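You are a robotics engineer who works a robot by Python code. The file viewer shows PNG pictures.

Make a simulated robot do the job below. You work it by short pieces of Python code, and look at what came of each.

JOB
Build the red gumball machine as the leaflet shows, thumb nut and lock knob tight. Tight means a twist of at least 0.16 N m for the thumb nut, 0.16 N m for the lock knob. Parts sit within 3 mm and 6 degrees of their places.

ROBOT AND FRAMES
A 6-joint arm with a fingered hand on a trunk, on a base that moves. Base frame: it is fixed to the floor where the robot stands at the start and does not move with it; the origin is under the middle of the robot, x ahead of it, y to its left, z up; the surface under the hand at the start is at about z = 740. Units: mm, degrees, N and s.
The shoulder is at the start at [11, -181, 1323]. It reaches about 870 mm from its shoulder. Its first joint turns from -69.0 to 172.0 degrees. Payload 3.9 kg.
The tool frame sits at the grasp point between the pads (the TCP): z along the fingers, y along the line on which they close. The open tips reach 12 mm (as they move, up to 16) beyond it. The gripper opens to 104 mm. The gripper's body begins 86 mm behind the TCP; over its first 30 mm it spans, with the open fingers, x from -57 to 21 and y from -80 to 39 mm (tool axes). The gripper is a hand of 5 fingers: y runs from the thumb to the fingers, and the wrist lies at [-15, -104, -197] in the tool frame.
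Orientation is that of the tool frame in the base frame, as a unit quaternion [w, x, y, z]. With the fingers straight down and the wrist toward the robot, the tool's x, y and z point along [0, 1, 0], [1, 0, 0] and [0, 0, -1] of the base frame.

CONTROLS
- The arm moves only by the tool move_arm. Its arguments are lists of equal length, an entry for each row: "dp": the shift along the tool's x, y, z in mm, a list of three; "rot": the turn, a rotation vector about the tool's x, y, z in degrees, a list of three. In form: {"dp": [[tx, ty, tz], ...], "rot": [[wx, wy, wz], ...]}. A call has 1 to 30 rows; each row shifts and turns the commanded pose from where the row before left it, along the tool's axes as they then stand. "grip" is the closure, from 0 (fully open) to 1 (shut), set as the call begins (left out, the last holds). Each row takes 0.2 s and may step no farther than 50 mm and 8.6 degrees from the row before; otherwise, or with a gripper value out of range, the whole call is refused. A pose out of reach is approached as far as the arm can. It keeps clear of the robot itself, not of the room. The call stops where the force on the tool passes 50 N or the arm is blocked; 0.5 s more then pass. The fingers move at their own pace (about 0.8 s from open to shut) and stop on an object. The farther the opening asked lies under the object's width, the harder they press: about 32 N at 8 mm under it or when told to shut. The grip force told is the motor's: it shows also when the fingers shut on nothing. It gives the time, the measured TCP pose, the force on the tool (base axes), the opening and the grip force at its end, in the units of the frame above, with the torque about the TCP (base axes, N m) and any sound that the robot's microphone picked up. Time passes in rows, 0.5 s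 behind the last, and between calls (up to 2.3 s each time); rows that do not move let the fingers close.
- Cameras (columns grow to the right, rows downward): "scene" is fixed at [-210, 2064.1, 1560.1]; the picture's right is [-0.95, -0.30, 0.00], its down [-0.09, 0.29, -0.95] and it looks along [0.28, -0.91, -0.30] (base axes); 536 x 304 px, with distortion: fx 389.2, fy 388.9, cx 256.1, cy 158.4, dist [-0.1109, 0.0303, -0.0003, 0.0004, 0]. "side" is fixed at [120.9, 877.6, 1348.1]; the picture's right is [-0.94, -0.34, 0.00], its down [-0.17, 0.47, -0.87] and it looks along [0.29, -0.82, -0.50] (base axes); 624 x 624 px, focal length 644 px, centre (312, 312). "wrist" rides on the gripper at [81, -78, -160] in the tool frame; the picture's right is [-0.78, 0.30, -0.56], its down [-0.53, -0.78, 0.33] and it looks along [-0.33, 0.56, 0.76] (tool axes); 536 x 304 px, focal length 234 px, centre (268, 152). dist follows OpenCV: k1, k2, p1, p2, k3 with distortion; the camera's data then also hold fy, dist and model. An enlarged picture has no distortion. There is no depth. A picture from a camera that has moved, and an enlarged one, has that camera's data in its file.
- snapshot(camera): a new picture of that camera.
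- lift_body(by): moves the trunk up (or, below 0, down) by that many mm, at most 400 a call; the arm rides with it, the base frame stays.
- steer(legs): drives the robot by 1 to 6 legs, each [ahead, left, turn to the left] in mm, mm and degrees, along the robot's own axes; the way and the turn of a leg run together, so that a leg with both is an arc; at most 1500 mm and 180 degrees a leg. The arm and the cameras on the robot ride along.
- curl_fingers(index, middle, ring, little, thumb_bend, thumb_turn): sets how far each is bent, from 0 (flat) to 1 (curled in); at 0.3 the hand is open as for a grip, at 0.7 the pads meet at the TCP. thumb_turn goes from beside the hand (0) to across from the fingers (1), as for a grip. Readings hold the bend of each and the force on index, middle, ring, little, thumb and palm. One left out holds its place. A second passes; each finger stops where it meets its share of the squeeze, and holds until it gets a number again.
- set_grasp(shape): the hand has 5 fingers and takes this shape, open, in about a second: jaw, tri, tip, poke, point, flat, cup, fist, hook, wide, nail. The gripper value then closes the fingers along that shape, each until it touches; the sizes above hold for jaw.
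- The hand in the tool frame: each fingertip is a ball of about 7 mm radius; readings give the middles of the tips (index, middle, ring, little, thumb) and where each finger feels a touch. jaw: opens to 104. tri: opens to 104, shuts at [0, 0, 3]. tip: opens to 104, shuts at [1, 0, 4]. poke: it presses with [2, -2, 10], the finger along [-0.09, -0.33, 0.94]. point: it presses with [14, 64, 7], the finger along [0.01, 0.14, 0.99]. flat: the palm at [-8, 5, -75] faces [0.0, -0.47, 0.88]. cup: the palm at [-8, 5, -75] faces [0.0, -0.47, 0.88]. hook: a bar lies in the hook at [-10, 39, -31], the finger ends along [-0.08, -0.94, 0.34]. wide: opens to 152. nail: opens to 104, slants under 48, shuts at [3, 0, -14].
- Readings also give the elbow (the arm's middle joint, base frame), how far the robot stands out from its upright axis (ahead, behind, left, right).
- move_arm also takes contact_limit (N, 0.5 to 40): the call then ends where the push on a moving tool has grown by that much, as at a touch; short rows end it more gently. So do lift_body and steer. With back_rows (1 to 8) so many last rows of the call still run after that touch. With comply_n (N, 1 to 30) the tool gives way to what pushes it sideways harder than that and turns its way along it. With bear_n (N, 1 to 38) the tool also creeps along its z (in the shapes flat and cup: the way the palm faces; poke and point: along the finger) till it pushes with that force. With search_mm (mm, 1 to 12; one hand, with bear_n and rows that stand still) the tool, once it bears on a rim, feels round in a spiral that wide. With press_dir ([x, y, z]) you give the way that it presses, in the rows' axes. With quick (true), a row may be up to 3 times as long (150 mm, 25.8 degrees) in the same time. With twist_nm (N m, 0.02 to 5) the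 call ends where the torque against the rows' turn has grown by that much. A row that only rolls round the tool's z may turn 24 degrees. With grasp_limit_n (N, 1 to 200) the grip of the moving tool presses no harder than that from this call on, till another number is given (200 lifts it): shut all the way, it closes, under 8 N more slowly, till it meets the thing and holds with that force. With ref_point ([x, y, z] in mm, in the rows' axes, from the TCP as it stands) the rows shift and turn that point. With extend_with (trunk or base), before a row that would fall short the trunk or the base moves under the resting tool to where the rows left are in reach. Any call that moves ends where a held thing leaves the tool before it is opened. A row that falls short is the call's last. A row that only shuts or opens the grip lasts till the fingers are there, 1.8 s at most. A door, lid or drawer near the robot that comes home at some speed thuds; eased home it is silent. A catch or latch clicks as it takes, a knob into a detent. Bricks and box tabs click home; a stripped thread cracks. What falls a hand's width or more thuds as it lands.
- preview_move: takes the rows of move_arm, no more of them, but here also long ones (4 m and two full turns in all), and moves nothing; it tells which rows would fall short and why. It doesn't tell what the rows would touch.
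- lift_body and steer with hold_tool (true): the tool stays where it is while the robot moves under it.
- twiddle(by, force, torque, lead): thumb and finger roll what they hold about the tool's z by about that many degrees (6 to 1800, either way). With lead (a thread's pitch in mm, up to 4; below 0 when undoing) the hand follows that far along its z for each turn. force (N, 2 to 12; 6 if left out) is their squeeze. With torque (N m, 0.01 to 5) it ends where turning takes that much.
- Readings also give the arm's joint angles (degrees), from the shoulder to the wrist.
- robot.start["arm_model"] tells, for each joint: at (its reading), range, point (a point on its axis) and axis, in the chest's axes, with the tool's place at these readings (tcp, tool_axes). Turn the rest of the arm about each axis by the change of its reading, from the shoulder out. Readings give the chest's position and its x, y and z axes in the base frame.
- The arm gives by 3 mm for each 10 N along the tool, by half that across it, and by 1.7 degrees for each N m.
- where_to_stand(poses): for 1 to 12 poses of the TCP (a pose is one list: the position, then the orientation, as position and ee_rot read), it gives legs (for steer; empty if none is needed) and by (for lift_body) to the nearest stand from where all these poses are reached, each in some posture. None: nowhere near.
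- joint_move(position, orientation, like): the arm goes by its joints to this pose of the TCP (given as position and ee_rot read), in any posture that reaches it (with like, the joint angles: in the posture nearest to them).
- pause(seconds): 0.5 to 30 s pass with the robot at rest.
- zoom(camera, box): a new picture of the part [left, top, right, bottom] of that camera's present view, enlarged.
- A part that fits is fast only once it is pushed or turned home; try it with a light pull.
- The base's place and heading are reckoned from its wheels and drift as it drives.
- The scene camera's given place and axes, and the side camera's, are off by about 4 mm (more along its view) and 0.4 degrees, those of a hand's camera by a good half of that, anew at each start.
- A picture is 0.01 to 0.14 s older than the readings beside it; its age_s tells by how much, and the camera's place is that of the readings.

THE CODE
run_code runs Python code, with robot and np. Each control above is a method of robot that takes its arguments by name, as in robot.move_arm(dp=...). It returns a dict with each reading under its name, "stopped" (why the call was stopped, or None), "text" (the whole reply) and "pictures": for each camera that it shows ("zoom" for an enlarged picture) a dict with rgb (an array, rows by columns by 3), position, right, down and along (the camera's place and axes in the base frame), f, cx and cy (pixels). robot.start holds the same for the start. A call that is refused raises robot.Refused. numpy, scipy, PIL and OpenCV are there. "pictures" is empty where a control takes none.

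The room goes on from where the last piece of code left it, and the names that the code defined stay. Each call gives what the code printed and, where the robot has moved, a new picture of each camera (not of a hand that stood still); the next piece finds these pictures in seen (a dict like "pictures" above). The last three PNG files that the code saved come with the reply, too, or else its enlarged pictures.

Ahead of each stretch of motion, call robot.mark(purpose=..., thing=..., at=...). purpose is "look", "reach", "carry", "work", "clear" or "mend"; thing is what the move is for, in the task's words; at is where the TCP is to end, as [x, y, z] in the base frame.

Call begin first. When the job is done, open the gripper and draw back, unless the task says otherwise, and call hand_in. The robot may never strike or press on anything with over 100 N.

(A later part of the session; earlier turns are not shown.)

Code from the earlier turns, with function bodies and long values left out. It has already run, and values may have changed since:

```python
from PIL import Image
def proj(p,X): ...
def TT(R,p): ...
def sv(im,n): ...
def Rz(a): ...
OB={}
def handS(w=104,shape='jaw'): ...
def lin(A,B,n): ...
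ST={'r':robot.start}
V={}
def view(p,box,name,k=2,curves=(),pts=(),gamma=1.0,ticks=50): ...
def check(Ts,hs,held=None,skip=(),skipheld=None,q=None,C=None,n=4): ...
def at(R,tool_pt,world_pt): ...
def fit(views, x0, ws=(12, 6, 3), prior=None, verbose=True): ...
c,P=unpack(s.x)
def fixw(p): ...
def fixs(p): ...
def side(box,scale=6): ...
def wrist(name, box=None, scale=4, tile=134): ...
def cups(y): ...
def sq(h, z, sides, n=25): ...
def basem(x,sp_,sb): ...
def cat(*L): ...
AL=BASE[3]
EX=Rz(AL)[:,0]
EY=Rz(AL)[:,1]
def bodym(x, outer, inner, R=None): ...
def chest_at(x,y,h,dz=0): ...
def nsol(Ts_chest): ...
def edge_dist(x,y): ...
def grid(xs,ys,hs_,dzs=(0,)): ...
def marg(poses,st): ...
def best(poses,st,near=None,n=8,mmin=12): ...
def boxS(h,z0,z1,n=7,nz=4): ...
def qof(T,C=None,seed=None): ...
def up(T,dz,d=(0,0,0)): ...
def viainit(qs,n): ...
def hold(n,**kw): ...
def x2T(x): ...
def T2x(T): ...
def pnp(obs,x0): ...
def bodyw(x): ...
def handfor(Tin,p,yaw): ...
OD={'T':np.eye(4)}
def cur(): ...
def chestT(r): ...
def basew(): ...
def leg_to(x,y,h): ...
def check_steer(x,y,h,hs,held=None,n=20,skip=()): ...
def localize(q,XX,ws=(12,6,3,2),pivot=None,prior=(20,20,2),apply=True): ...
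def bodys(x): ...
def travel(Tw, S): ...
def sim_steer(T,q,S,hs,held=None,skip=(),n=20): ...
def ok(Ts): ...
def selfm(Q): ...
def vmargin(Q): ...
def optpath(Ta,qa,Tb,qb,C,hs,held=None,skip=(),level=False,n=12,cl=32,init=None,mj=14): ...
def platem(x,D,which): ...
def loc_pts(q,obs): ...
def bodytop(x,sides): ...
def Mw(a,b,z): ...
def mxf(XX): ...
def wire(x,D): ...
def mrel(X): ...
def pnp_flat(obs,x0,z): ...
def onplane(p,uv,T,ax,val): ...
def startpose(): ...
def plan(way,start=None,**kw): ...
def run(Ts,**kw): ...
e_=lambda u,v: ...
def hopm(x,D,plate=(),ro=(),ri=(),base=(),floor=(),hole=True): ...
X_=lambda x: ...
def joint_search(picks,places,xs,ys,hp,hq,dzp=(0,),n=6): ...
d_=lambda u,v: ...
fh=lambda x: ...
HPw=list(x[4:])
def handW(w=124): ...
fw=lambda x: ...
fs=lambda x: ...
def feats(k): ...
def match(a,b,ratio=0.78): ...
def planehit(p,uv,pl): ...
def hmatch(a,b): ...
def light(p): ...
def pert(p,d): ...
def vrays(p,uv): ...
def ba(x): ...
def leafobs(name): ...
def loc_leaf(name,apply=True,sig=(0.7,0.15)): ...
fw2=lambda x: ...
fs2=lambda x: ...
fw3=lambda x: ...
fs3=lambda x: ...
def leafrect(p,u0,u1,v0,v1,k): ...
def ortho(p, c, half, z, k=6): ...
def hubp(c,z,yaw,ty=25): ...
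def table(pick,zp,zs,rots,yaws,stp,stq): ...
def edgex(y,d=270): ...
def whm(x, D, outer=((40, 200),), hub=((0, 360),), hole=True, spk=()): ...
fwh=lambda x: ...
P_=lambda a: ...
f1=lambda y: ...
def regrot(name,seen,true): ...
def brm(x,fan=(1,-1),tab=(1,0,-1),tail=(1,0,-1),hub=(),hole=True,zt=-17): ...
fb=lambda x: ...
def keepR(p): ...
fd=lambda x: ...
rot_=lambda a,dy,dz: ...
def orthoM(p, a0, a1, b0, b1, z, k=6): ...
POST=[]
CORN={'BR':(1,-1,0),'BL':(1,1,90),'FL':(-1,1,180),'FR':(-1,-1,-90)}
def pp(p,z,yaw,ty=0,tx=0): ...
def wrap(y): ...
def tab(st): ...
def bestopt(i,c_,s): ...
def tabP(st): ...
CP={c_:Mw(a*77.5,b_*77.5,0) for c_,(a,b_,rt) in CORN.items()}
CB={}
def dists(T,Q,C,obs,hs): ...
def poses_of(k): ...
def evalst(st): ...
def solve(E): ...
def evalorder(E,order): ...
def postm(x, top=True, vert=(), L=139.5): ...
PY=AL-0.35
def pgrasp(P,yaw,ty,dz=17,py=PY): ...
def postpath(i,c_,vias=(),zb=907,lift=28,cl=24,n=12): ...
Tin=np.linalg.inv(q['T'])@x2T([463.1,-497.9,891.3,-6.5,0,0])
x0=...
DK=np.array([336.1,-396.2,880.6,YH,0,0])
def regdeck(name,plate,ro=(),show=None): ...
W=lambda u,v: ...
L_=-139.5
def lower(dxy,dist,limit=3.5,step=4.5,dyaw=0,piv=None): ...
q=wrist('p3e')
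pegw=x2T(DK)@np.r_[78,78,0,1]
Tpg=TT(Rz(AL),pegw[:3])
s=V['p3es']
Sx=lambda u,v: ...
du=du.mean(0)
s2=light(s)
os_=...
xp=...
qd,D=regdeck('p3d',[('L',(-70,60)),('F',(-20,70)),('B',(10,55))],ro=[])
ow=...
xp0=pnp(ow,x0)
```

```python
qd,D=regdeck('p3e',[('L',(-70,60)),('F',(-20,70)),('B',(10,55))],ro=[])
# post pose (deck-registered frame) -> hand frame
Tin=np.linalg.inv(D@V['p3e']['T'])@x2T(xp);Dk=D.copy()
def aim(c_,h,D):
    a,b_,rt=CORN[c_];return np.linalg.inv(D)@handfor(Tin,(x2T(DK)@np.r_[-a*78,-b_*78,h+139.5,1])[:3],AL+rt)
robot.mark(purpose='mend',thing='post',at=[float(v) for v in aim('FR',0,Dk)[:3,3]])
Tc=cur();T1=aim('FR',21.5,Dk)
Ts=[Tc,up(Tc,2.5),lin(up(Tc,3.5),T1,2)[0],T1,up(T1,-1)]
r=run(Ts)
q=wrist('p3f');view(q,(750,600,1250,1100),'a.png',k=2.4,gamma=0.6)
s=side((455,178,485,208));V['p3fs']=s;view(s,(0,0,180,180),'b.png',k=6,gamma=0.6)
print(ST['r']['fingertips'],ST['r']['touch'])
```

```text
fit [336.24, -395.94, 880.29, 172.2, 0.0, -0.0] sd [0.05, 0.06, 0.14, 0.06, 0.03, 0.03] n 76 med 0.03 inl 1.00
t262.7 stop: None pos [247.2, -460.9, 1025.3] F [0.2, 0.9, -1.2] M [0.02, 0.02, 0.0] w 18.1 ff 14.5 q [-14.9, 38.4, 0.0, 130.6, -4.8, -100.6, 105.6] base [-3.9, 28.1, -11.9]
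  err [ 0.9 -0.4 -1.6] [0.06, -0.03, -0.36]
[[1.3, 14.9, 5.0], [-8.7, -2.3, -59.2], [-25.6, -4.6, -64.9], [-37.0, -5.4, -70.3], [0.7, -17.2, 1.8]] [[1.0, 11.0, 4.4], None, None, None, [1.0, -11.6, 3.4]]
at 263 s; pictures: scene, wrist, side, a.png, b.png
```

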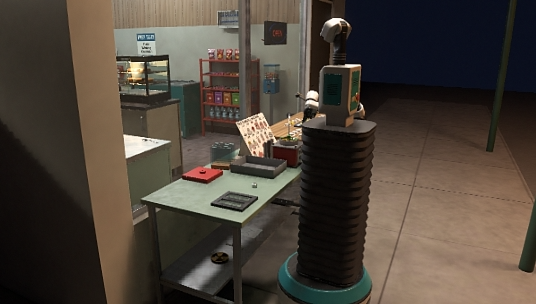

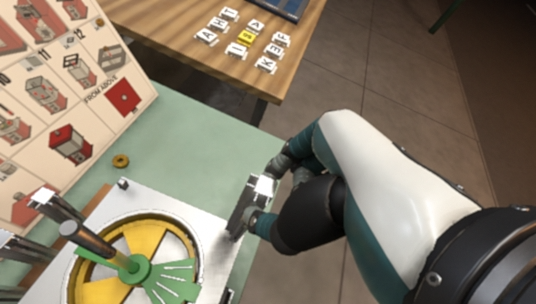

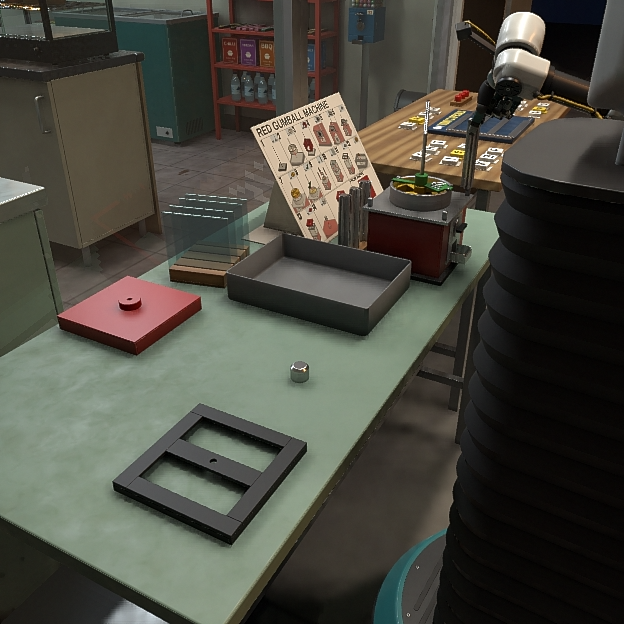

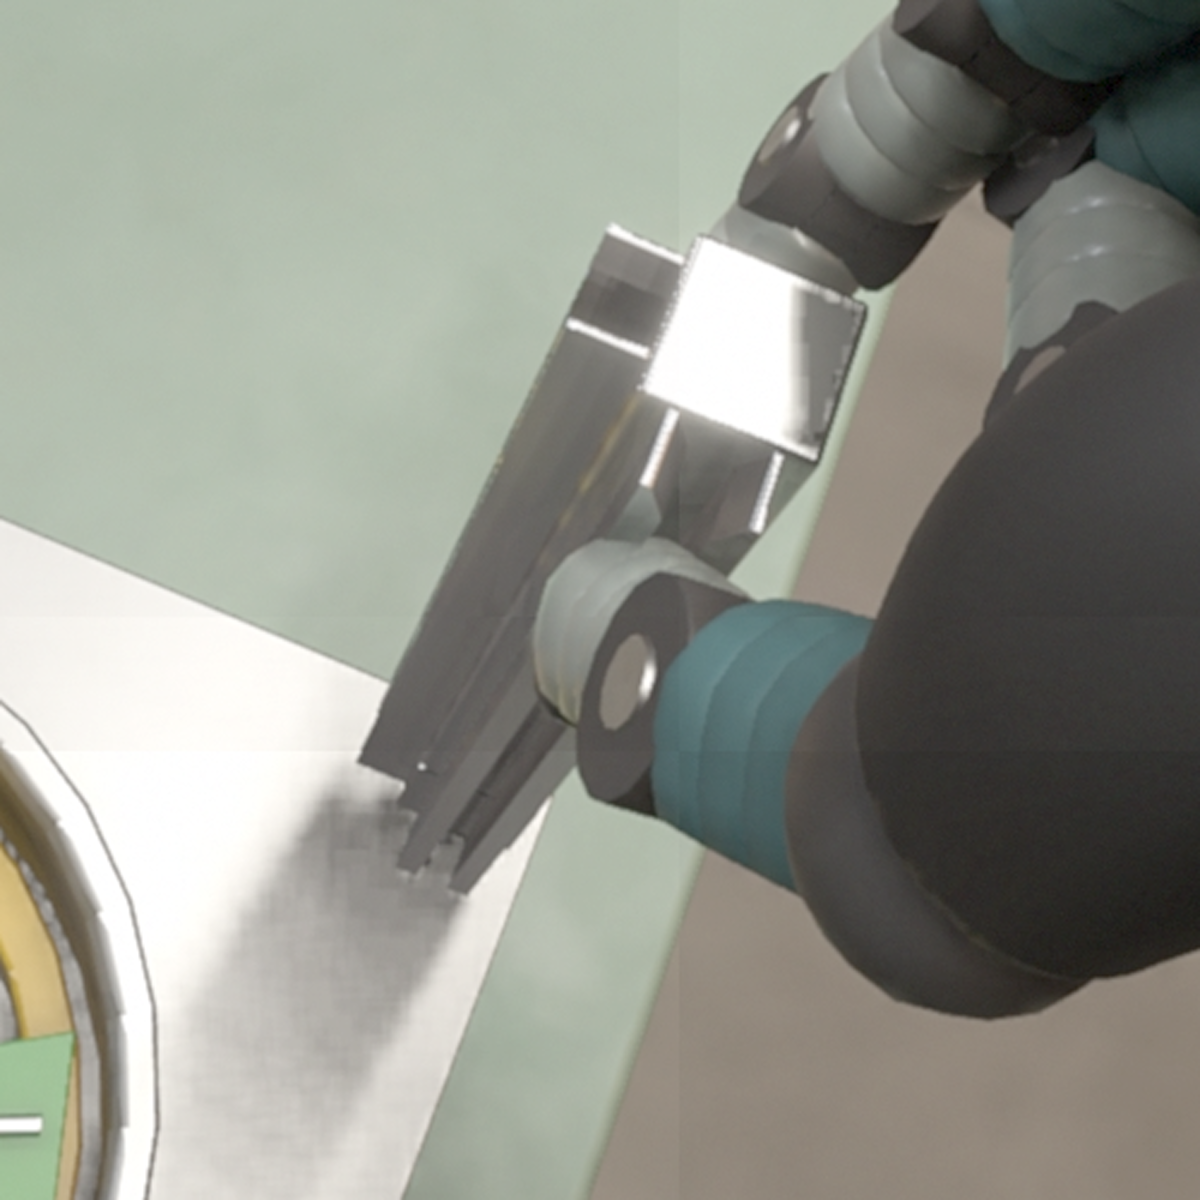

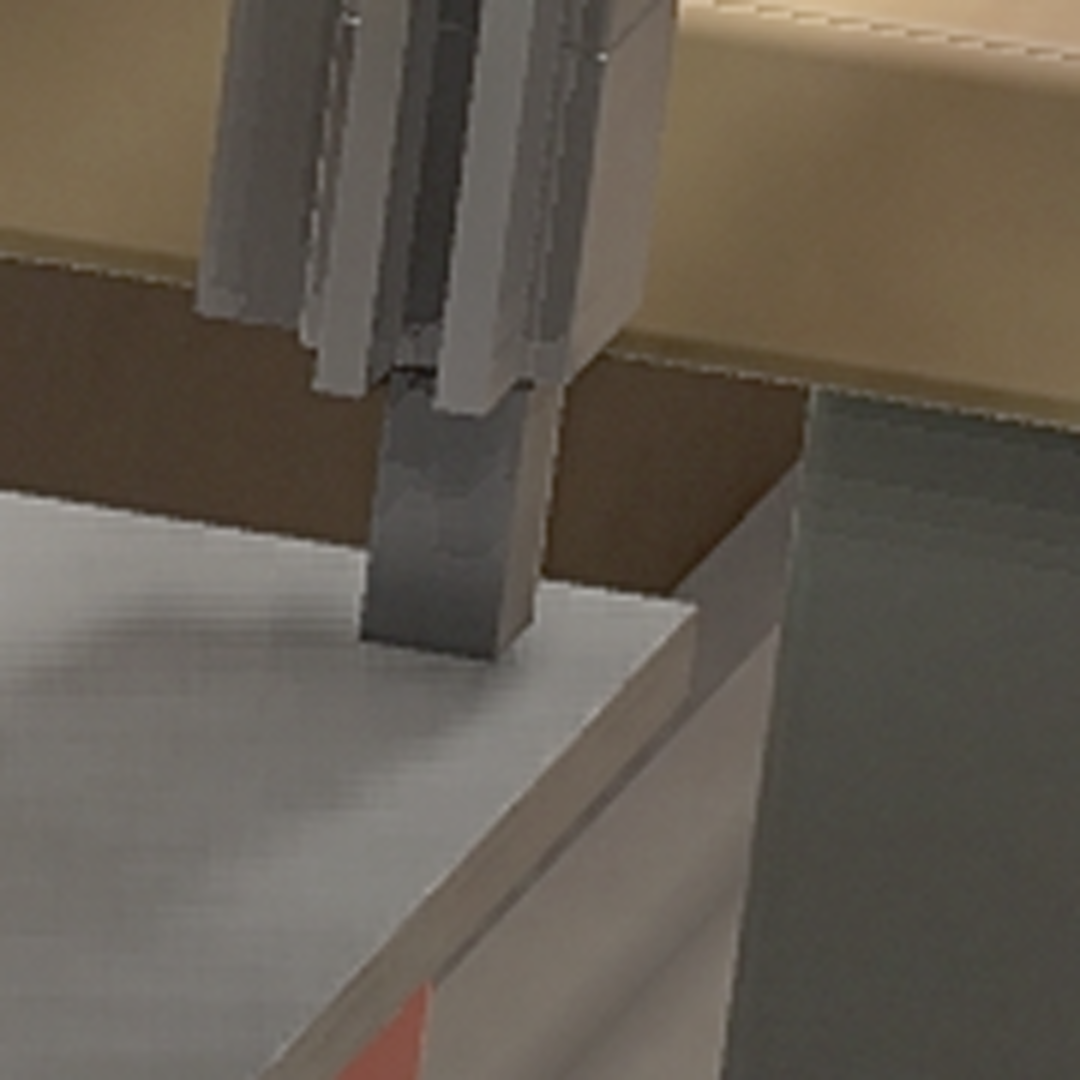

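```python
import inspect
print(L_, du, xp, xp0, Tpg.round(2), DK)
qd,D=regdeck('p3f',[('L',(-70,60)),('F',(-20,70)),('B',(10,55))],show='rd.png')
print(T2x(D).round(2))
print(V['p3f']['rgb'].shape, V['p3fs']['rgb'].shape, [k for k in V['p3fs']])
sv(V['p3fs'],'a.png') if False else None
Image.fromarray(V['p3fs']['rgb']).save('a.png')
```

```text
-139.5 [ 1.3 -2.8] [ 248.5 -463.8 1037.9 -101.     1.8   -0.5] [ 248.1 -462.1 1051.1  -98.     0.     0.4] [[   1.     0.1    0.   248.1]
 [  -0.1    1.    -0.  -462.6]
 [  -0.     0.     1.   880.6]
 [   0.     0.     0.     1. ]] [ 336.1 -396.2  880.6  172.     0.     0. ]
fit [336.69, -395.93, 880.63, 172.1, -0.0, -0.0] sd [0.05, 0.06, 0.11, 0.06, 0.03, 0.04] n 79 med 0.03 inl 0.96
[-0.2  0.1 -0.  -0.1  0.   0. ]
(1216, 2144, 3) (180, 180, 3) ['position', 'right', 'down', 'along', 'f', 'cx', 'cy', 'age_s', 'rgb']
at 263 s; pictures: rd.png, a.png
```

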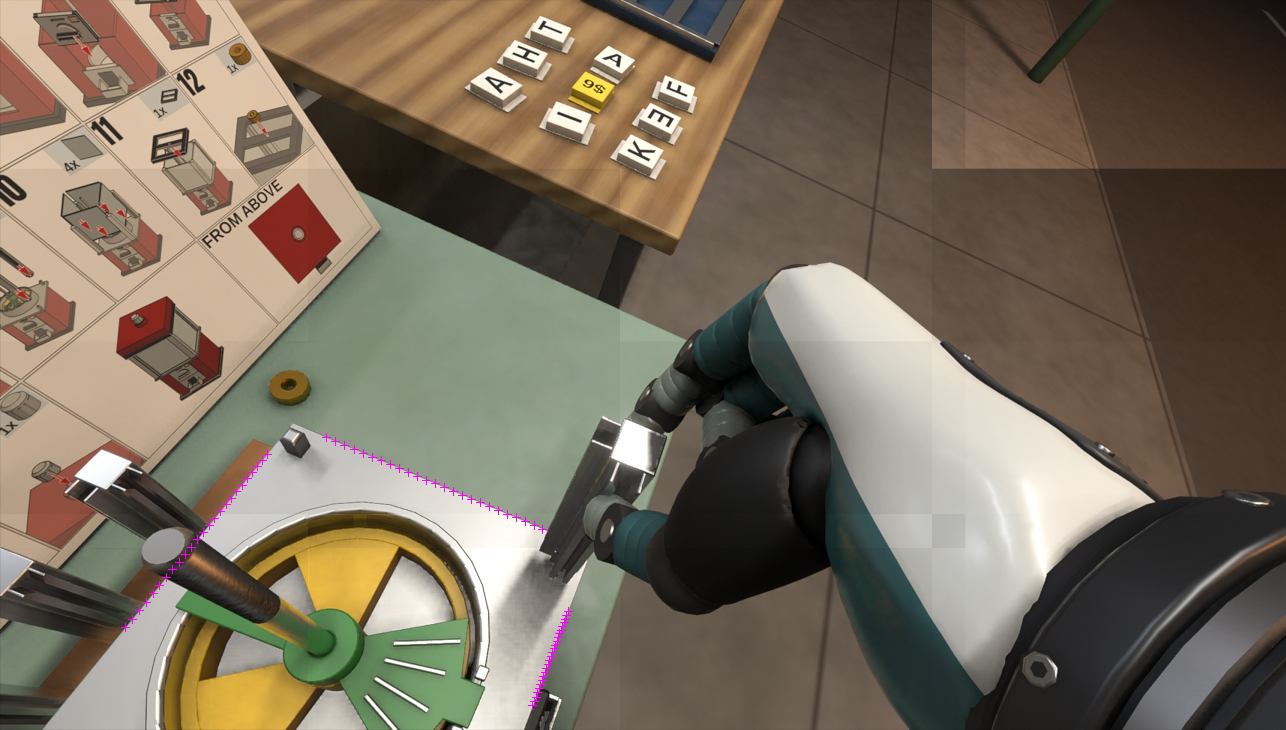

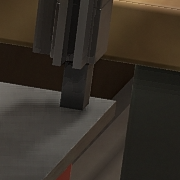

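```python
s2_=dict(V['p3fs']); s2_['cx']+=du[0]; s2_['cy']+=du[1]
s3_=dict(V['p3fs']); s3_['cx']-=du[0]; s3_['cy']-=du[1]
print('s2' in globals(), type(s2))
# check sign with the peg's foot
pg=[(Tpg@np.r_[a,b,0,1])[:3] for a,b in [(4.2,4.2),(-4.2,4.2),(-4.2,-4.2),(4.2,-4.2)]]
for cam in (V['p3fs'],s2_,s3_): print([ (proj(cam,p_)).round(1).tolist() for p_ in pg])
ow=[(qd,X_,W(*uv_)) for X_,uv_ in [((7.5,7.5,0),(700,236)),((7.5,-7.5,0),(868,305)),((-7.5,-7.5,0),(818,460)),((-7.5,7.5,0),(642,390)),((-14.7,3.6,L_),(406,871)),((-14.7,-3.6,L_),(458,892)),((-5.2,14.7,L_),(358,762))]]
os_=[(s2_,X_,Sx(*uv_)) for X_,uv_ in [((-14.7,3.6,L_),(338,393)),((-14.7,-3.6,L_),(460,413)),((-5.2,14.7,L_),(195,313)),((-7.6,-7.6,L_),(567,384)),((7.6,-7.6,L_),(640,305))]]
for o_ in (ow,ow+os_):
    xp=pnp(o_,xp);print((np.linalg.inv(Tpg)@x2T(xp)@np.r_[0,0,L_,1]).round(2))
im=Image.fromarray(V['p3fs']['rgb']).resize((900,900),Image.BICUBIC);im=im.point(lambda v:min(255,int((v/255)**0.6*300)));im.save('a.png')
```

```text
True <class 'dict'>
[[57.7, 109.3], [81.1, 113.1], [87.8, 105.9], [64.5, 102.1]]
[[59.0, 106.5], [82.5, 110.3], [89.2, 103.1], [65.8, 99.3]]
[[56.3, 112.1], [79.8, 115.9], [86.5, 108.7], [63.1, 104.9]]
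pnp [248.71, -462.33, 1040.1, -97.35, -0.12, 0.02] 1.5
[ 0.6  0.1 20.   1. ]
pnp [248.4, -463.2, 1038.37, -97.42, 0.08, -0.11] 1.6
[ 0.7 -0.3 18.3  1. ]
at 263 s; pictures: a.png
```

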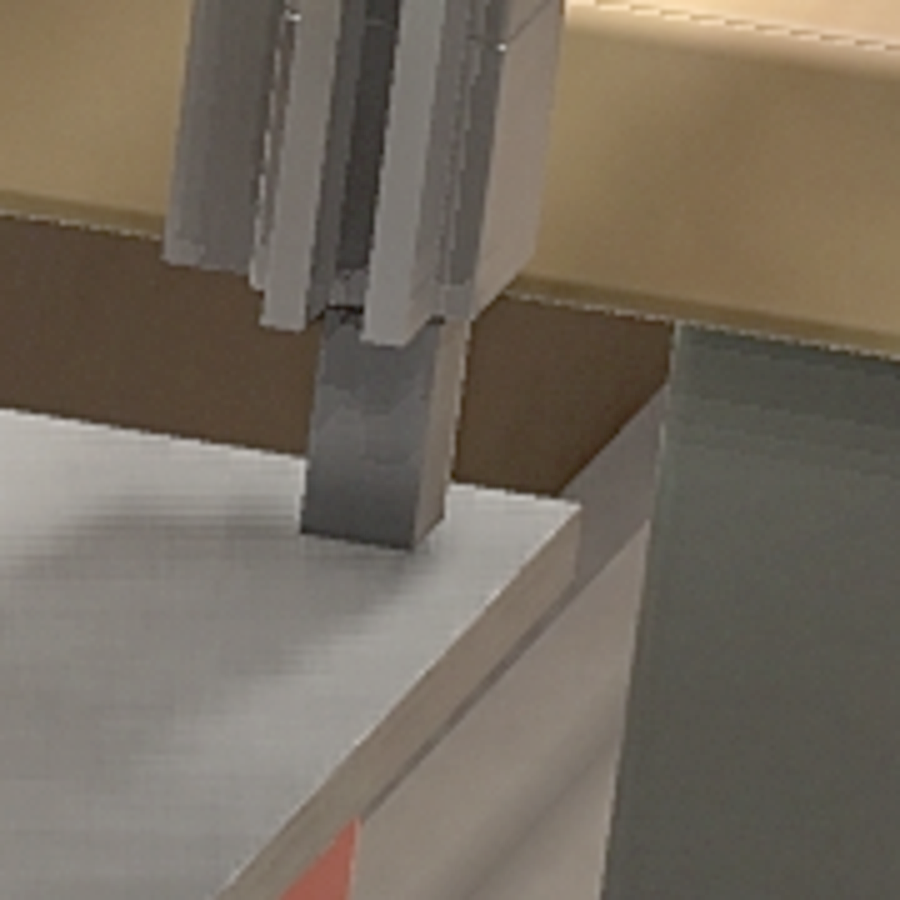

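```python
a,b_,rt=CORN['BR'];print(CORN)
Dk=x2T(DK)
for dd in (78,):
    pts=np.array([(Dk@np.r_[-a*dd+i*4.2,-b_*dd+j*4.2,z,1])[:3] for i in(-1,1) for j in(-1,1) for z in (0,17)])
    view(qd,(440,680,560,790),'a.png',k=8,pts=pts)
view(qd,(880,880,1020,1000),'b.png',k=7,pts=np.array([(Tpg@np.r_[i*4.2,j*4.2,z,1])[:3] for i in(-1,1) for j in(-1,1) for z in (0,17)]))
```

```text
{'BR': (1, -1, 0), 'BL': (1, 1, 90), 'FL': (-1, 1, 180), 'FR': (-1, -1, -90)}
at 263 s; pictures: a.png, b.png
```

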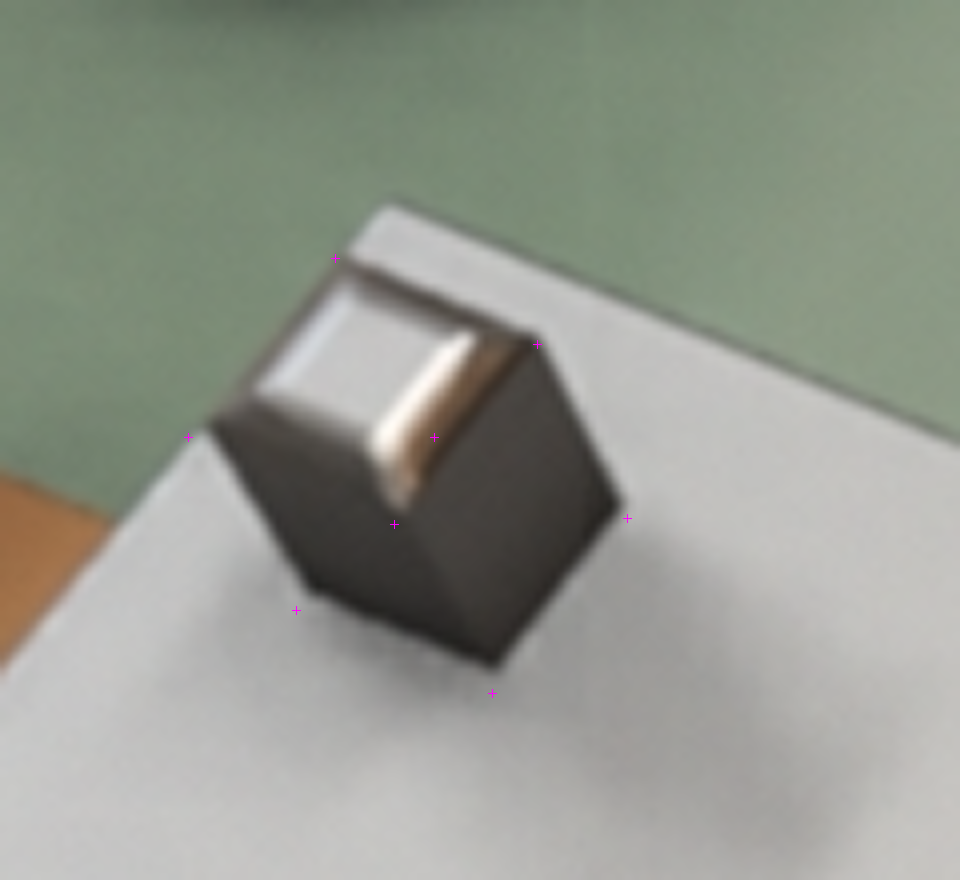

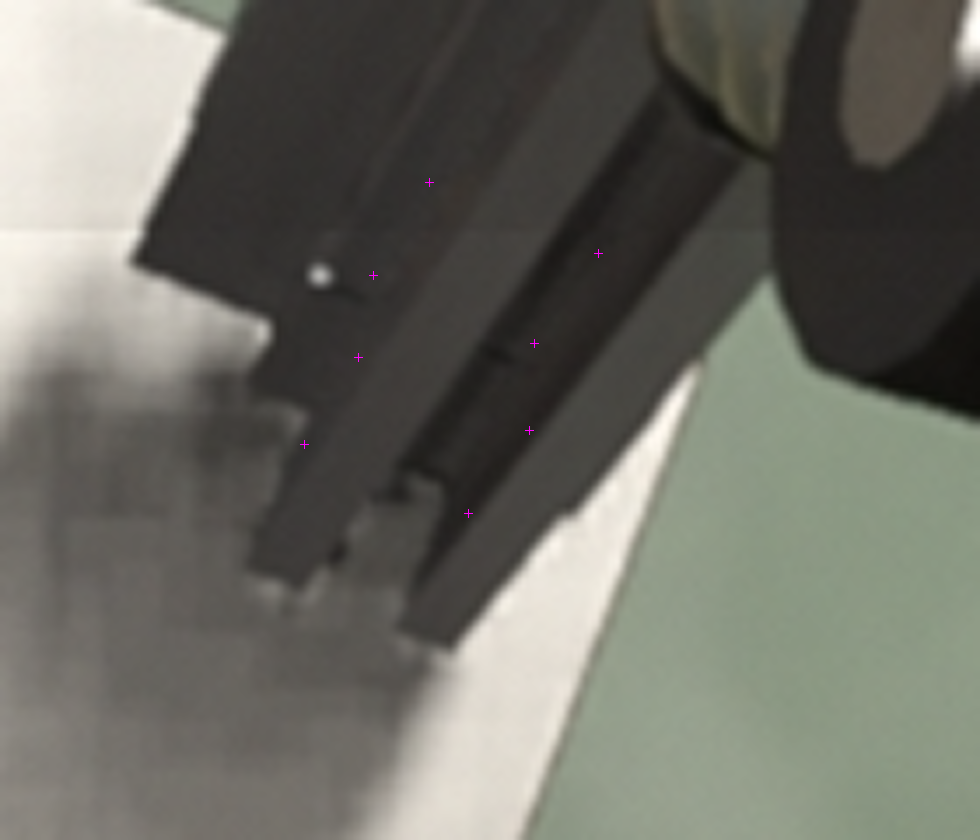

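```python
PG=78.5
Tpg=Tpg.copy();Tpg[:3,3]=(Dk@np.r_[PG,PG,0,1])[:3]
cam=V['p3fs']
o3=[((Tpg@np.r_[-4,4,0,1])[:3],(303/5,533/5)),((Tpg@np.r_[-4,-4,0,1])[:3],(443/5,515/5)),((Dk@np.r_[90,90,0,1])[:3],(580/5,508/5))]
for ab_ in [(4,4),(-4,4),(-4,-4),(4,-4)]: print(ab_,proj(cam,(Tpg@np.r_[ab_[0],ab_[1],0,1])[:3]))
print('corner',proj(cam,(Dk@np.r_[90,90,0,1])[:3]), np.array([[303,533],[413,548],[443,515],[580,508]])/5)
print([k for k in V if k.startswith('p3')])
ims=[]
for k in [k for k in V if k.startswith('p3') and k.endswith('s')]:
    im=Image.fromarray(V[k]['rgb']);print(k,im.size);im=im.resize((600,int(600*im.size[1]/im.size[0])),Image.BICUBIC).point(lambda v:min(255,int((v/255)**0.6*300)));ims.append(im)
Wd=sum(i.size[0] for i in ims);o=Image.new('RGB',(Wd,max(i.size[1] for i in ims)));x=0
for i in ims:o.paste(i,(x,0));x+=i.size[0]
o.save('a.png')
```

```text
(4, 4) [ 60.2 109. ]
(-4, 4) [ 82.5 112.6]
(-4, -4) [ 88.9 105.8]
(4, -4) [ 66.7 102.2]
corner [115.7 102.8] [[ 60.6 106.6]
 [ 82.6 109.6]
 [ 88.6 103. ]
 [116.  101.6]]
['p3a', 'p3b', 'p3c', 'p3d', 'p3ds', 'p3e', 'p3es', 'p3f', 'p3fs']
p3ds (420, 690)
p3es (180, 180)
p3fs (180, 180)
at 263 s; pictures: a.png
```

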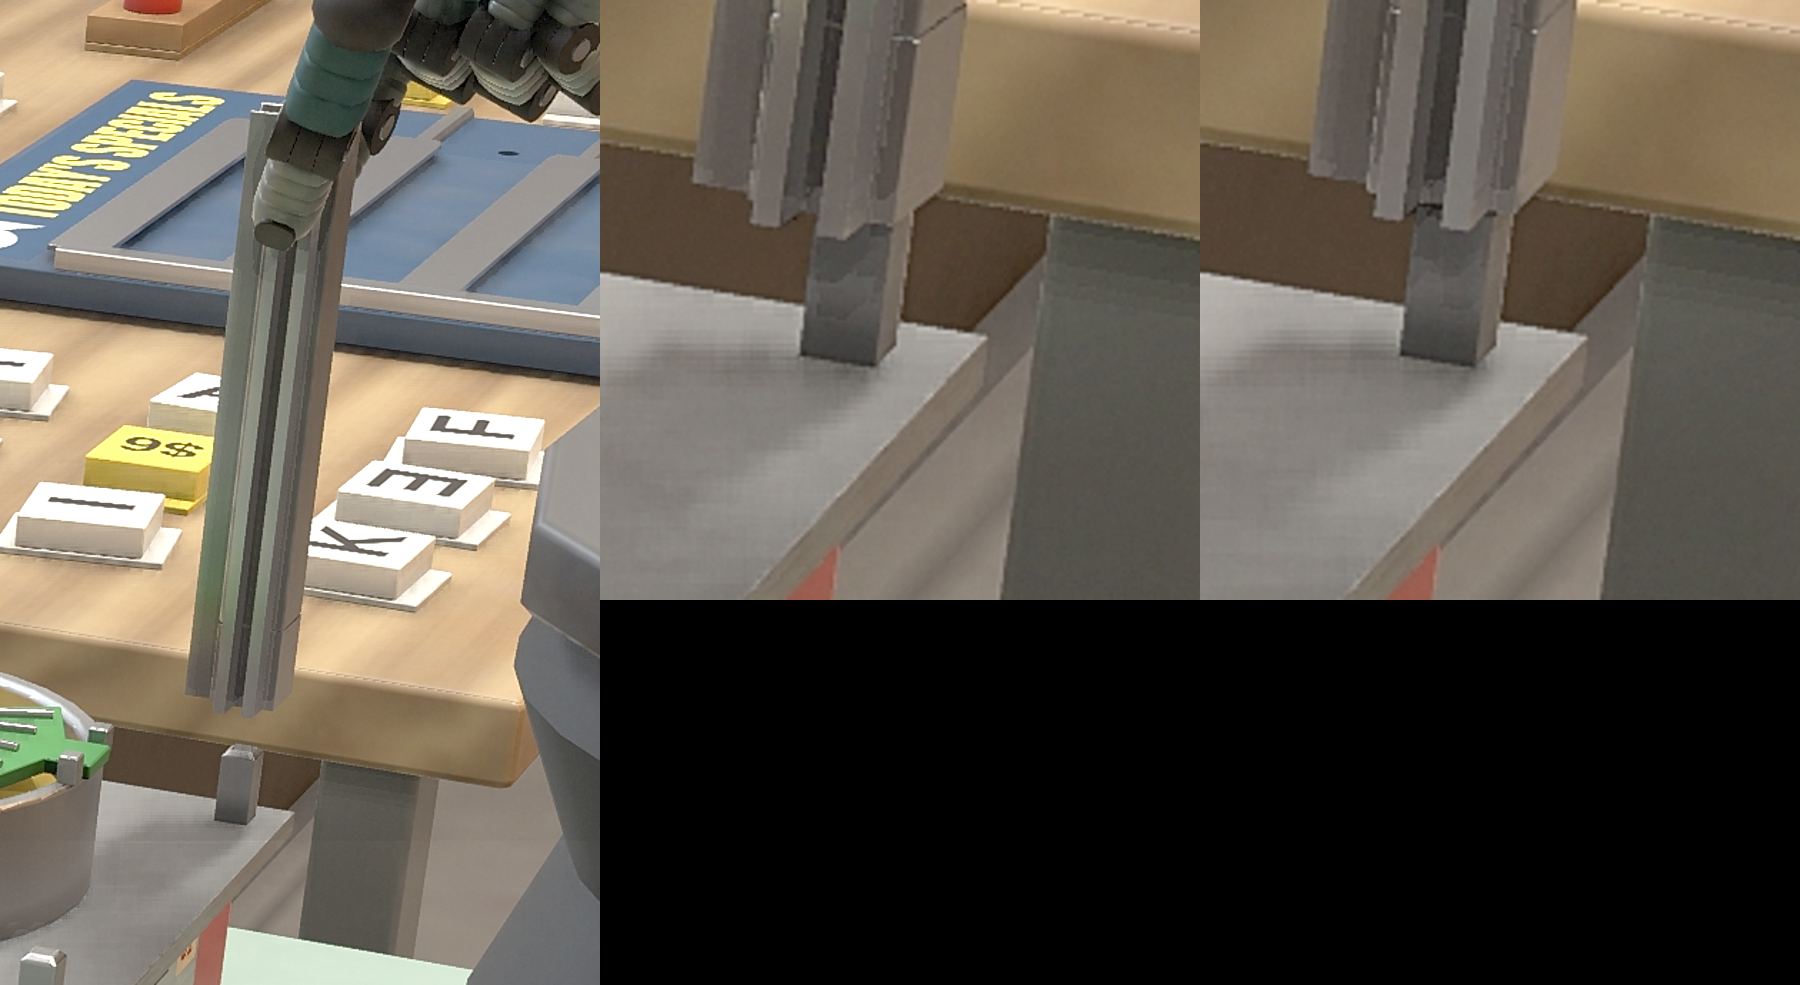

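```python
du=np.array([0.1,-2.6]);s2_=dict(V['p3fs']); s2_['cx']+=du[0]; s2_['cy']+=du[1]
os_=[(s2_,X_,uv_) for _,X_,uv_ in os_]
for o_ in (ow,ow+os_,ow[:4]+os_):
    xp=pnp(o_,xp);print((np.linalg.inv(Tpg)@x2T(xp)@np.r_[0,0,L_,1]).round(2))
    T=x2T(xp);print([ (proj(p,T[:3,:3]@np.array(X)+T[:3,3])-np.array(uv)).round(1).tolist() for p,X,uv in o_])
print(Tin.round(2)); print(T2x(np.linalg.inv(D)@x2T(xp)).round(2), T2x(cur()@Tin).round(2), T2x(startpose()@Tin).round(2))
```

```text
pnp [248.71, -462.33, 1040.1, -97.35, -0.12, 0.02] 1.5
[ 1.1  0.6 20.   1. ]
[[0.7, -0.6], [-0.3, -0.1], [-0.6, 1.0], [0.2, -0.3], [0.4, -0.7], [0.5, -0.7], [-0.8, 1.5]]
pnp [248.42, -463.14, 1038.47, -97.53, 0.06, 0.01] 1.6
[ 0.9  0.2 18.4  1. ]
[[1.0, -0.1], [-0.7, 0.3], [-1.0, 0.6], [0.6, -0.6], [0.7, -0.7], [0.6, -0.7], [-0.3, 1.6], [0.1, -0.4], [0.2, -0.6], [0.5, 0.1], [-0.7, 0.0], [-1.1, 0.5]]
pnp [248.44, -463.07, 1038.61, -97.16, 0.21, 0.05] 1.1
[ 0.8  0.6 18.5  1. ]
[[0.6, -0.0], [-0.9, 0.0], [-0.6, 0.4], [0.7, -0.3], [0.5, -0.4], [0.6, -0.6], [0.6, 0.2], [-0.4, -0.0], [-1.1, 0.5]]
[[ -0.    0.9   0.3   6.3]
 [  1.    0.    0.    3.4]
 [  0.    0.3  -0.9 -12.2]
 [  0.    0.    0.    1. ]]
[ 249.1 -462.9 1038.6  -97.1    0.2    0.1] [ 249.2 -463.  1038.7  -98.2    0.1   -0. ] [ 249.  -462.9 1039.2  -98.     0.1   -0. ]
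at 263 s; pictures: none, as the robot has not moved
```

```python
Tin=np.linalg.inv(cur())@np.linalg.inv(D)@x2T(xp)
robot.mark(purpose='carry',thing='corner post',at=list(map(float,(np.linalg.inv(OD['T'])@up(cur(),-18.5))[:3,3])))
Tc=cur();T1=at(Rz(-0.6)@Tc[:3,:3],Tin[:3,3],(Tc@Tin)[:3,3]);T1[:3,3]+=-0.7*EX-0.3*EY
Ts=[startpose()]+[up(T1,-d) for d in (0,1.5,3,5,8,12,16,19,21)]
r=run(Ts,contact_limit=5.5);print('went down',Tc[2,3]-cur()[2,3],r['finger forces'])
V['p3gs']=side([int(c_) for c_ in (0,0,1,1)]) if False else None
c=proj(fixs(robot.snapshot('side')['pictures']['side']),Tpg[:3,3]+[0,0,8]);print(c)
V['p3gs']=side([int(c[0])-16,int(c[1])-20,int(c[0])+14,int(c[1])+10])
Image.fromarray(V['p3gs']['rgb']).resize((720,720),Image.BICUBIC).point(lambda v:min(255,int((v/255)**0.6*300))).save('a.png')
```

```text
t264.8 stop: None pos [246.8, -458.0, 1006.0] F [-0.7, 0.1, 1.6] M [-0.01, 0.04, 0.02] w 17.4 ff 13.5 q [-14.9, 33.9, 0.0, 127.9, -8.9, -97.9, 103.5] base [-3.9, 28.1, -11.9]
  err [0.8 3.  1.7] [-0.1, -0.15, 0.21]
went down 19.288489339138096 [13.8, 0.1, 0.2, 0.0, 14.5, 0.0]
Traceback (most recent call last):
  File "code208", line 7, in <module>
    c=proj(fixs(robot.snapshot('side')['pictures']['side']),Tpg[:3,3]+[0,0,8]);print(c)
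                ~~~~~~~~~~~~~~^^^^^^^^
TypeError: Robot.__getattr__.<locals>.call() takes 0 positional arguments but 1 was given
at 265 s; pictures: scene, wrist, side
```

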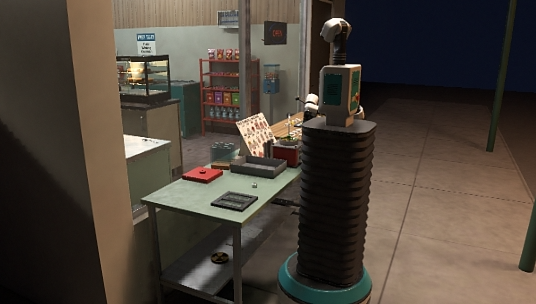

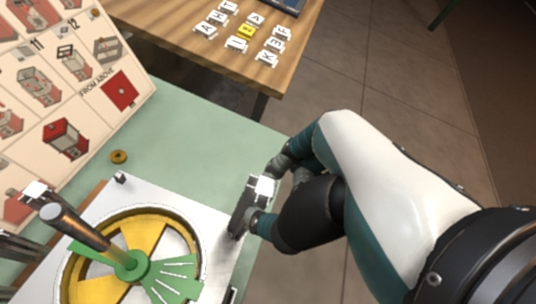

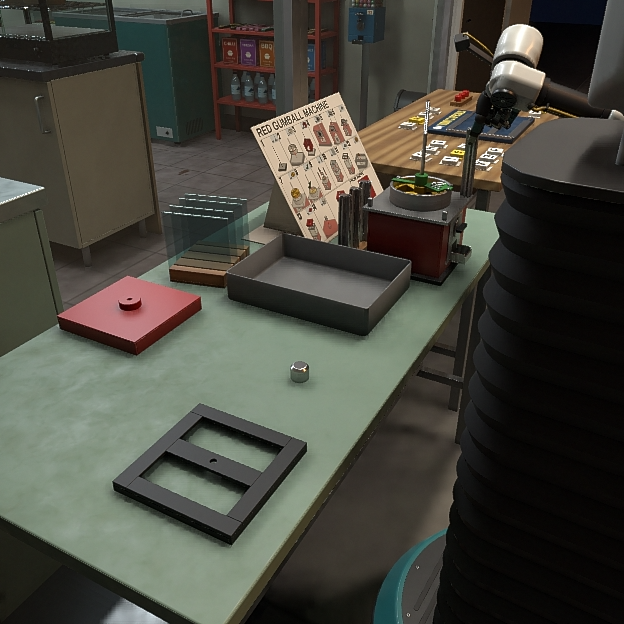

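```python
V['p3gs']=side([452,170,482,204])
Image.fromarray(V['p3gs']['rgb']).resize((720,816),Image.BICUBIC).point(lambda v:min(255,int((v/255)**0.6*300))).save('a.png')
q=wrist('p3g');qd,D=regdeck('p3g',[('L',(-70,60)),('F',(-20,70)),('B',(10,55))])
Tp_=x2T(np.r_[Tpg[:2,3],880.6+139.5,AL-90,0,0])
def postpts(Tp_): return np.array([(Tp_@np.r_[X_,1])[:3] for X_ in [(7.5,7.5,0),(7.5,-7.5,0),(-7.5,-7.5,0),(-7.5,7.5,0),(-14.7,3.6,L_),(-14.7,-3.6,L_),(-5.2,14.7,L_)]])
view(qd,(850,650,1200,1000),'b.png',k=2.8,pts=postpts(Tp_))
print(T2x(D@cur()@Tin).round(1),T2x(Tp_).round(1))
```

```text
fit [336.54, -395.1, 880.0, 172.23, -0.0, -0.0] sd [0.05, 0.06, 0.12, 0.06, 0.03, 0.04] n 78 med 0.03 inl 0.97
[ 248.5 -460.9 1020.   -97.7    0.1   -0.1] [ 247.5 -463.1 1020.1  -98.     0.     0. ]
at 265 s; pictures: a.png, b.png
```

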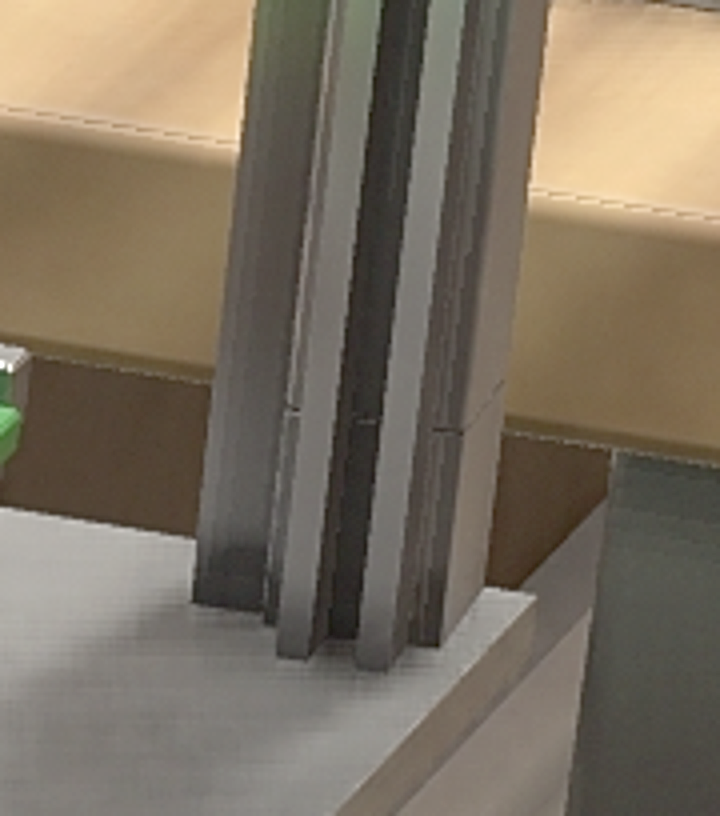

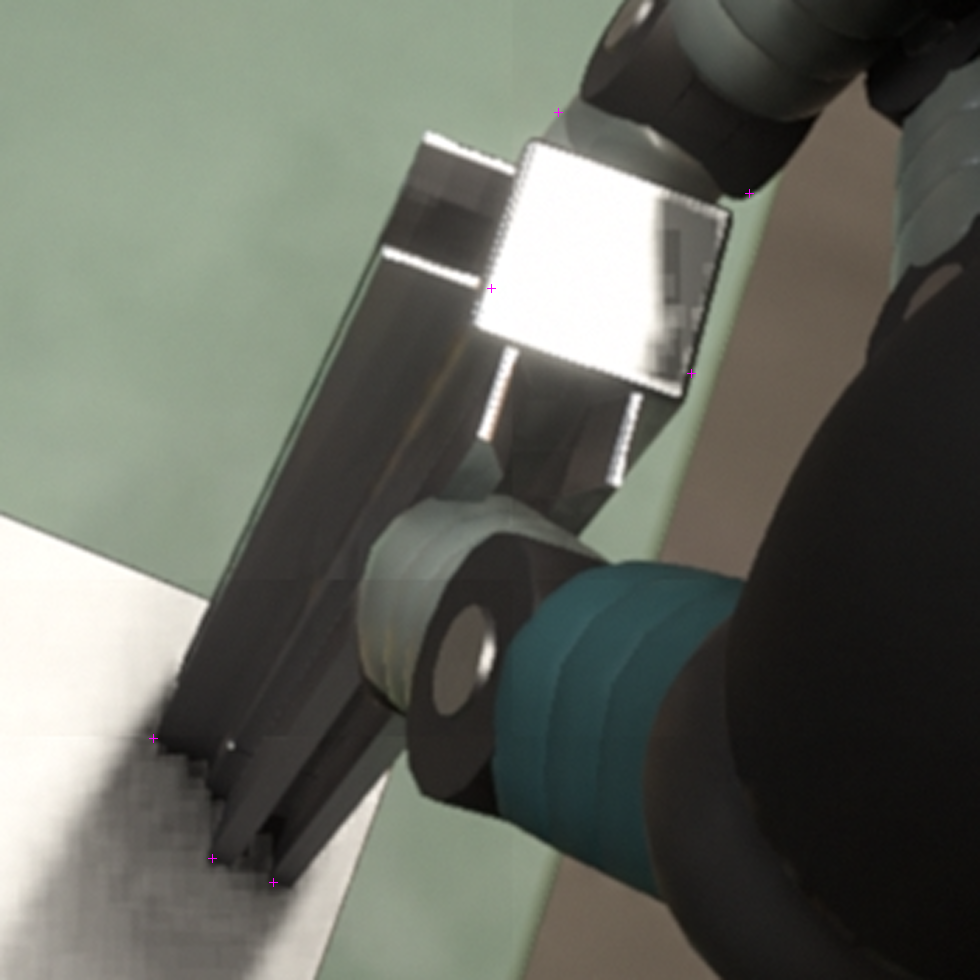

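```python
for k,(a,b_,rt) in CORN.items(): CP[k]=(Dk@np.r_[-a*PG,-b_*PG,0,1])[:3]*[1,1,0]
OB['pFR']=CB['FR']
HS=handS(42,'tip')
Tg=pgrasp(np.array([*POST[2][:2],891.3]),-98,0);Tpre=up(Tg,27)
Tc=cur();Tr=Tc.copy();Tr[:3,3]+=-2.0*EY-0.5*EX
Ta=up(Tr,32);C=chestT(ST['r']);qa=qof(Ta,seed=np.array(ST['r']['joint angles']));qb=qof(Tpre);print(qa,qb,marg([Tg,Tpre],(basew()[0],basew()[1],basew()[2])) if False else '')
print(POST[2],basew())
way=optpath(Ta,qa,Tpre,qb,C,HS,n=12,cl=24,mj=10)
Ts=plan([Ta]+way,start=Tr,vmax=36,wmax=7.5)
Q=check(Ts,HS,n=6);print(vmargin(Q).round());print([np.r_[mrel(T[:3,3])].round().tolist() for T in Ts])
check([Tpre,up(Tg,12),Tg],HS,skip=('post2',),q=qb,n=6)
```

```text
[ -14.8   41.6    0.   132.4   -2.  -102.8  108.1] [ 38.8   3.9   0.   47.8 -34.  -83.6  87.1] 
[ 471.4 -447.9  891.4] [ -6.   27.8 -11.6]
rows 10 ikerr 0.0 margin 10 maxstep 12 min|q6| 84 qend [ 39.   4.  48. -34. -84.  87.] [(8.6, 'h:pFR', 0), (10.1, 'h:post1', 10), (11.6, 'h:post2', 10), (20.3, 'h:rod', 6), (28.1, 'h:brushp', 10), (28.4, 'h:dring2', 10)]
[16. 15. 11. 10. 11. 13. 16. 20. 24. 28. 27.]
[[-80.0, -75.0, 1006.0], [-74.0, -75.0, 1021.0], [-47.0, -75.0, 1039.0], [-14.0, -76.0, 1036.0], [17.0, -78.0, 1026.0], [46.0, -76.0, 1010.0], [72.0, -70.0, 990.0], [94.0, -61.0, 967.0], [114.0, -50.0, 942.0], [132.0, -38.0, 917.0], [141.0, -31.0, 905.0]]
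rows 2 ikerr 0.0 margin 27 maxstep 3 min|q6| 79 qend [ 39.   4.  41. -35. -79.  90.] [(4.7, 'h:post1', 2), (16.6, 'h:peg1', 2), (17.5, 'h:deck', 2), (18.7, 'h:dring2', 2), (22.9, 'h:brushp', 2), (26.9, 'h:wallB', 2)]
at 265 s; pictures: none, as the robot has not moved
```

```python
def odo(T): return list(map(float,(np.linalg.inv(OD['T'])@T)[:3,3].round(1)))
robot.mark(purpose='clear',thing='corner post',at=odo(Ta))
r=run([startpose(),Tr],grip=0.62)
Ts=plan([Ta]+way,vmax=36,wmax=7.5)
robot.mark(purpose='reach',thing='corner post',at=odo(Tg))
if ok(Ts): r=run(Ts)
q=wrist('p2a')
x0=np.r_[POST[2][:2],891.3,PY,0,0]
view(q,(700,400,1400,1000),'a.png',k=1.6,pts=np.vstack([postm(np.r_[POST[i][:2],891.3,PY,0,0])[0] for i in (1,2)]))
```

```text
t265.5 stop: None pos [246.8, -459.1, 1005.1] F [-1.0, 0.2, -0.4] M [-0.01, 0.01, -0.01] w 26.3 ff 0.0 q [-15.2, 34.3, 0.0, 127.8, -8.5, -97.7, 103.9] base [-3.9, 28.1, -11.9]
  err [-0.1  0.3 -1.2] [0.15, 0.2, -0.11]
t268.9 stop: None pos [470.2, -451.0, 904.6] F [-0.6, 0.4, -0.2] M [-0.03, 0.0, -0.01] w 39.5 ff 0.0 q [38.2, 4.0, 0.0, 48.6, -34.1, -83.5, 86.7] base [-3.9, 28.1, -11.9]
  err [-1.  -2.6 -0.5] [-0.17, 0.02, 0.38]
at 269 s; pictures: scene, wrist, side, a.png
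```

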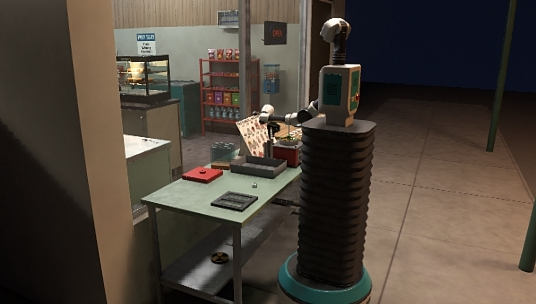

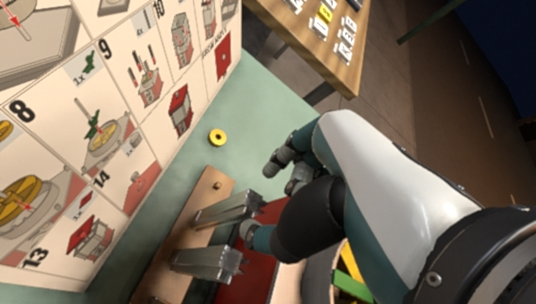

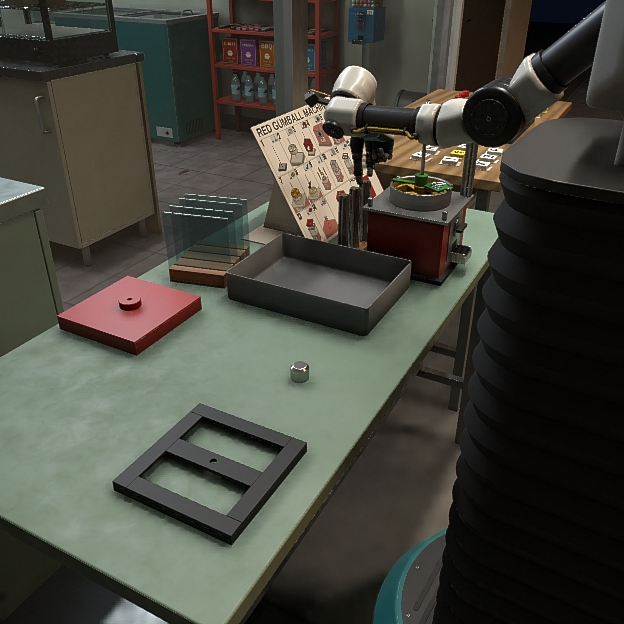

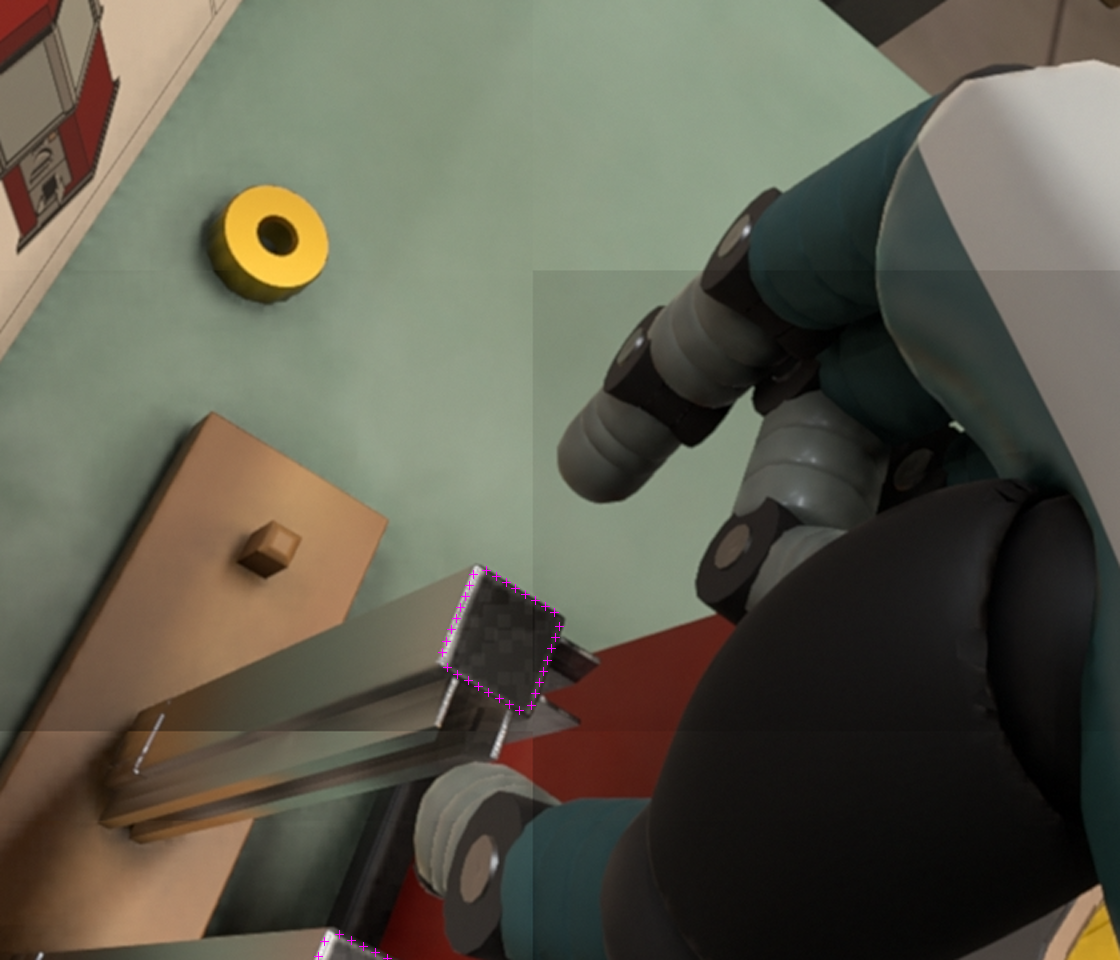

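```python
f=lambda x:postm(x)
xq=fit([(q,f)],x0,ws=(10,5,3),prior=[3,3,0.3,2,0.05,0.05])
Tg=pgrasp(xq[:3],-98,0)
Tc=cur();print(Tg[:3,3]-Tc[:3,3])
Ts=plan([Tg],vmax=10)
r=run(Ts,contact_limit=6)
if not r['stopped']:
    r=hold(3,grip=1,grasp_limit_n=14);print(r['finger forces'])
    q=wrist('p2b');view(q,(750,600,1300,1100),'a.png',k=2,pts=postm(xq)[0])
```

```text
fit [470.51, -447.94, 891.29, -8.32, -0.0, -0.0] sd [0.13, 0.11, 0.21, 0.69, 0.04, 0.04] n 38 med 0.28 inl 0.82
[  0.1   2.5 -26.5]
t270.5 stop: None pos [469.0, -449.5, 876.8] F [-0.3, -0.6, 0.1] M [-0.01, -0.02, -0.03] w 39.5 ff 0.0 q [39.1, 3.8, 0.0, 41.8, -34.7, -79.1, 90.5] base [-3.9, 28.1, -11.9]
  err [-0.9 -1.6 -1.4] [-0.02, 0.2, -0.17]
t272.6 stop: None pos [469.0, -449.7, 877.3] F [0.3, -0.6, 0.4] M [-0.01, 0.0, 0.0] w 13.6 ff 6.5 q [39.0, 3.8, 0.0, 41.9, -34.7, -79.1, 90.5] base [-3.9, 28.1, -11.9]
[5.9, 0.1, 0.0, 0.0, 6.2, 0.1]
at 273 s; pictures: scene, wrist, side, a.png
```

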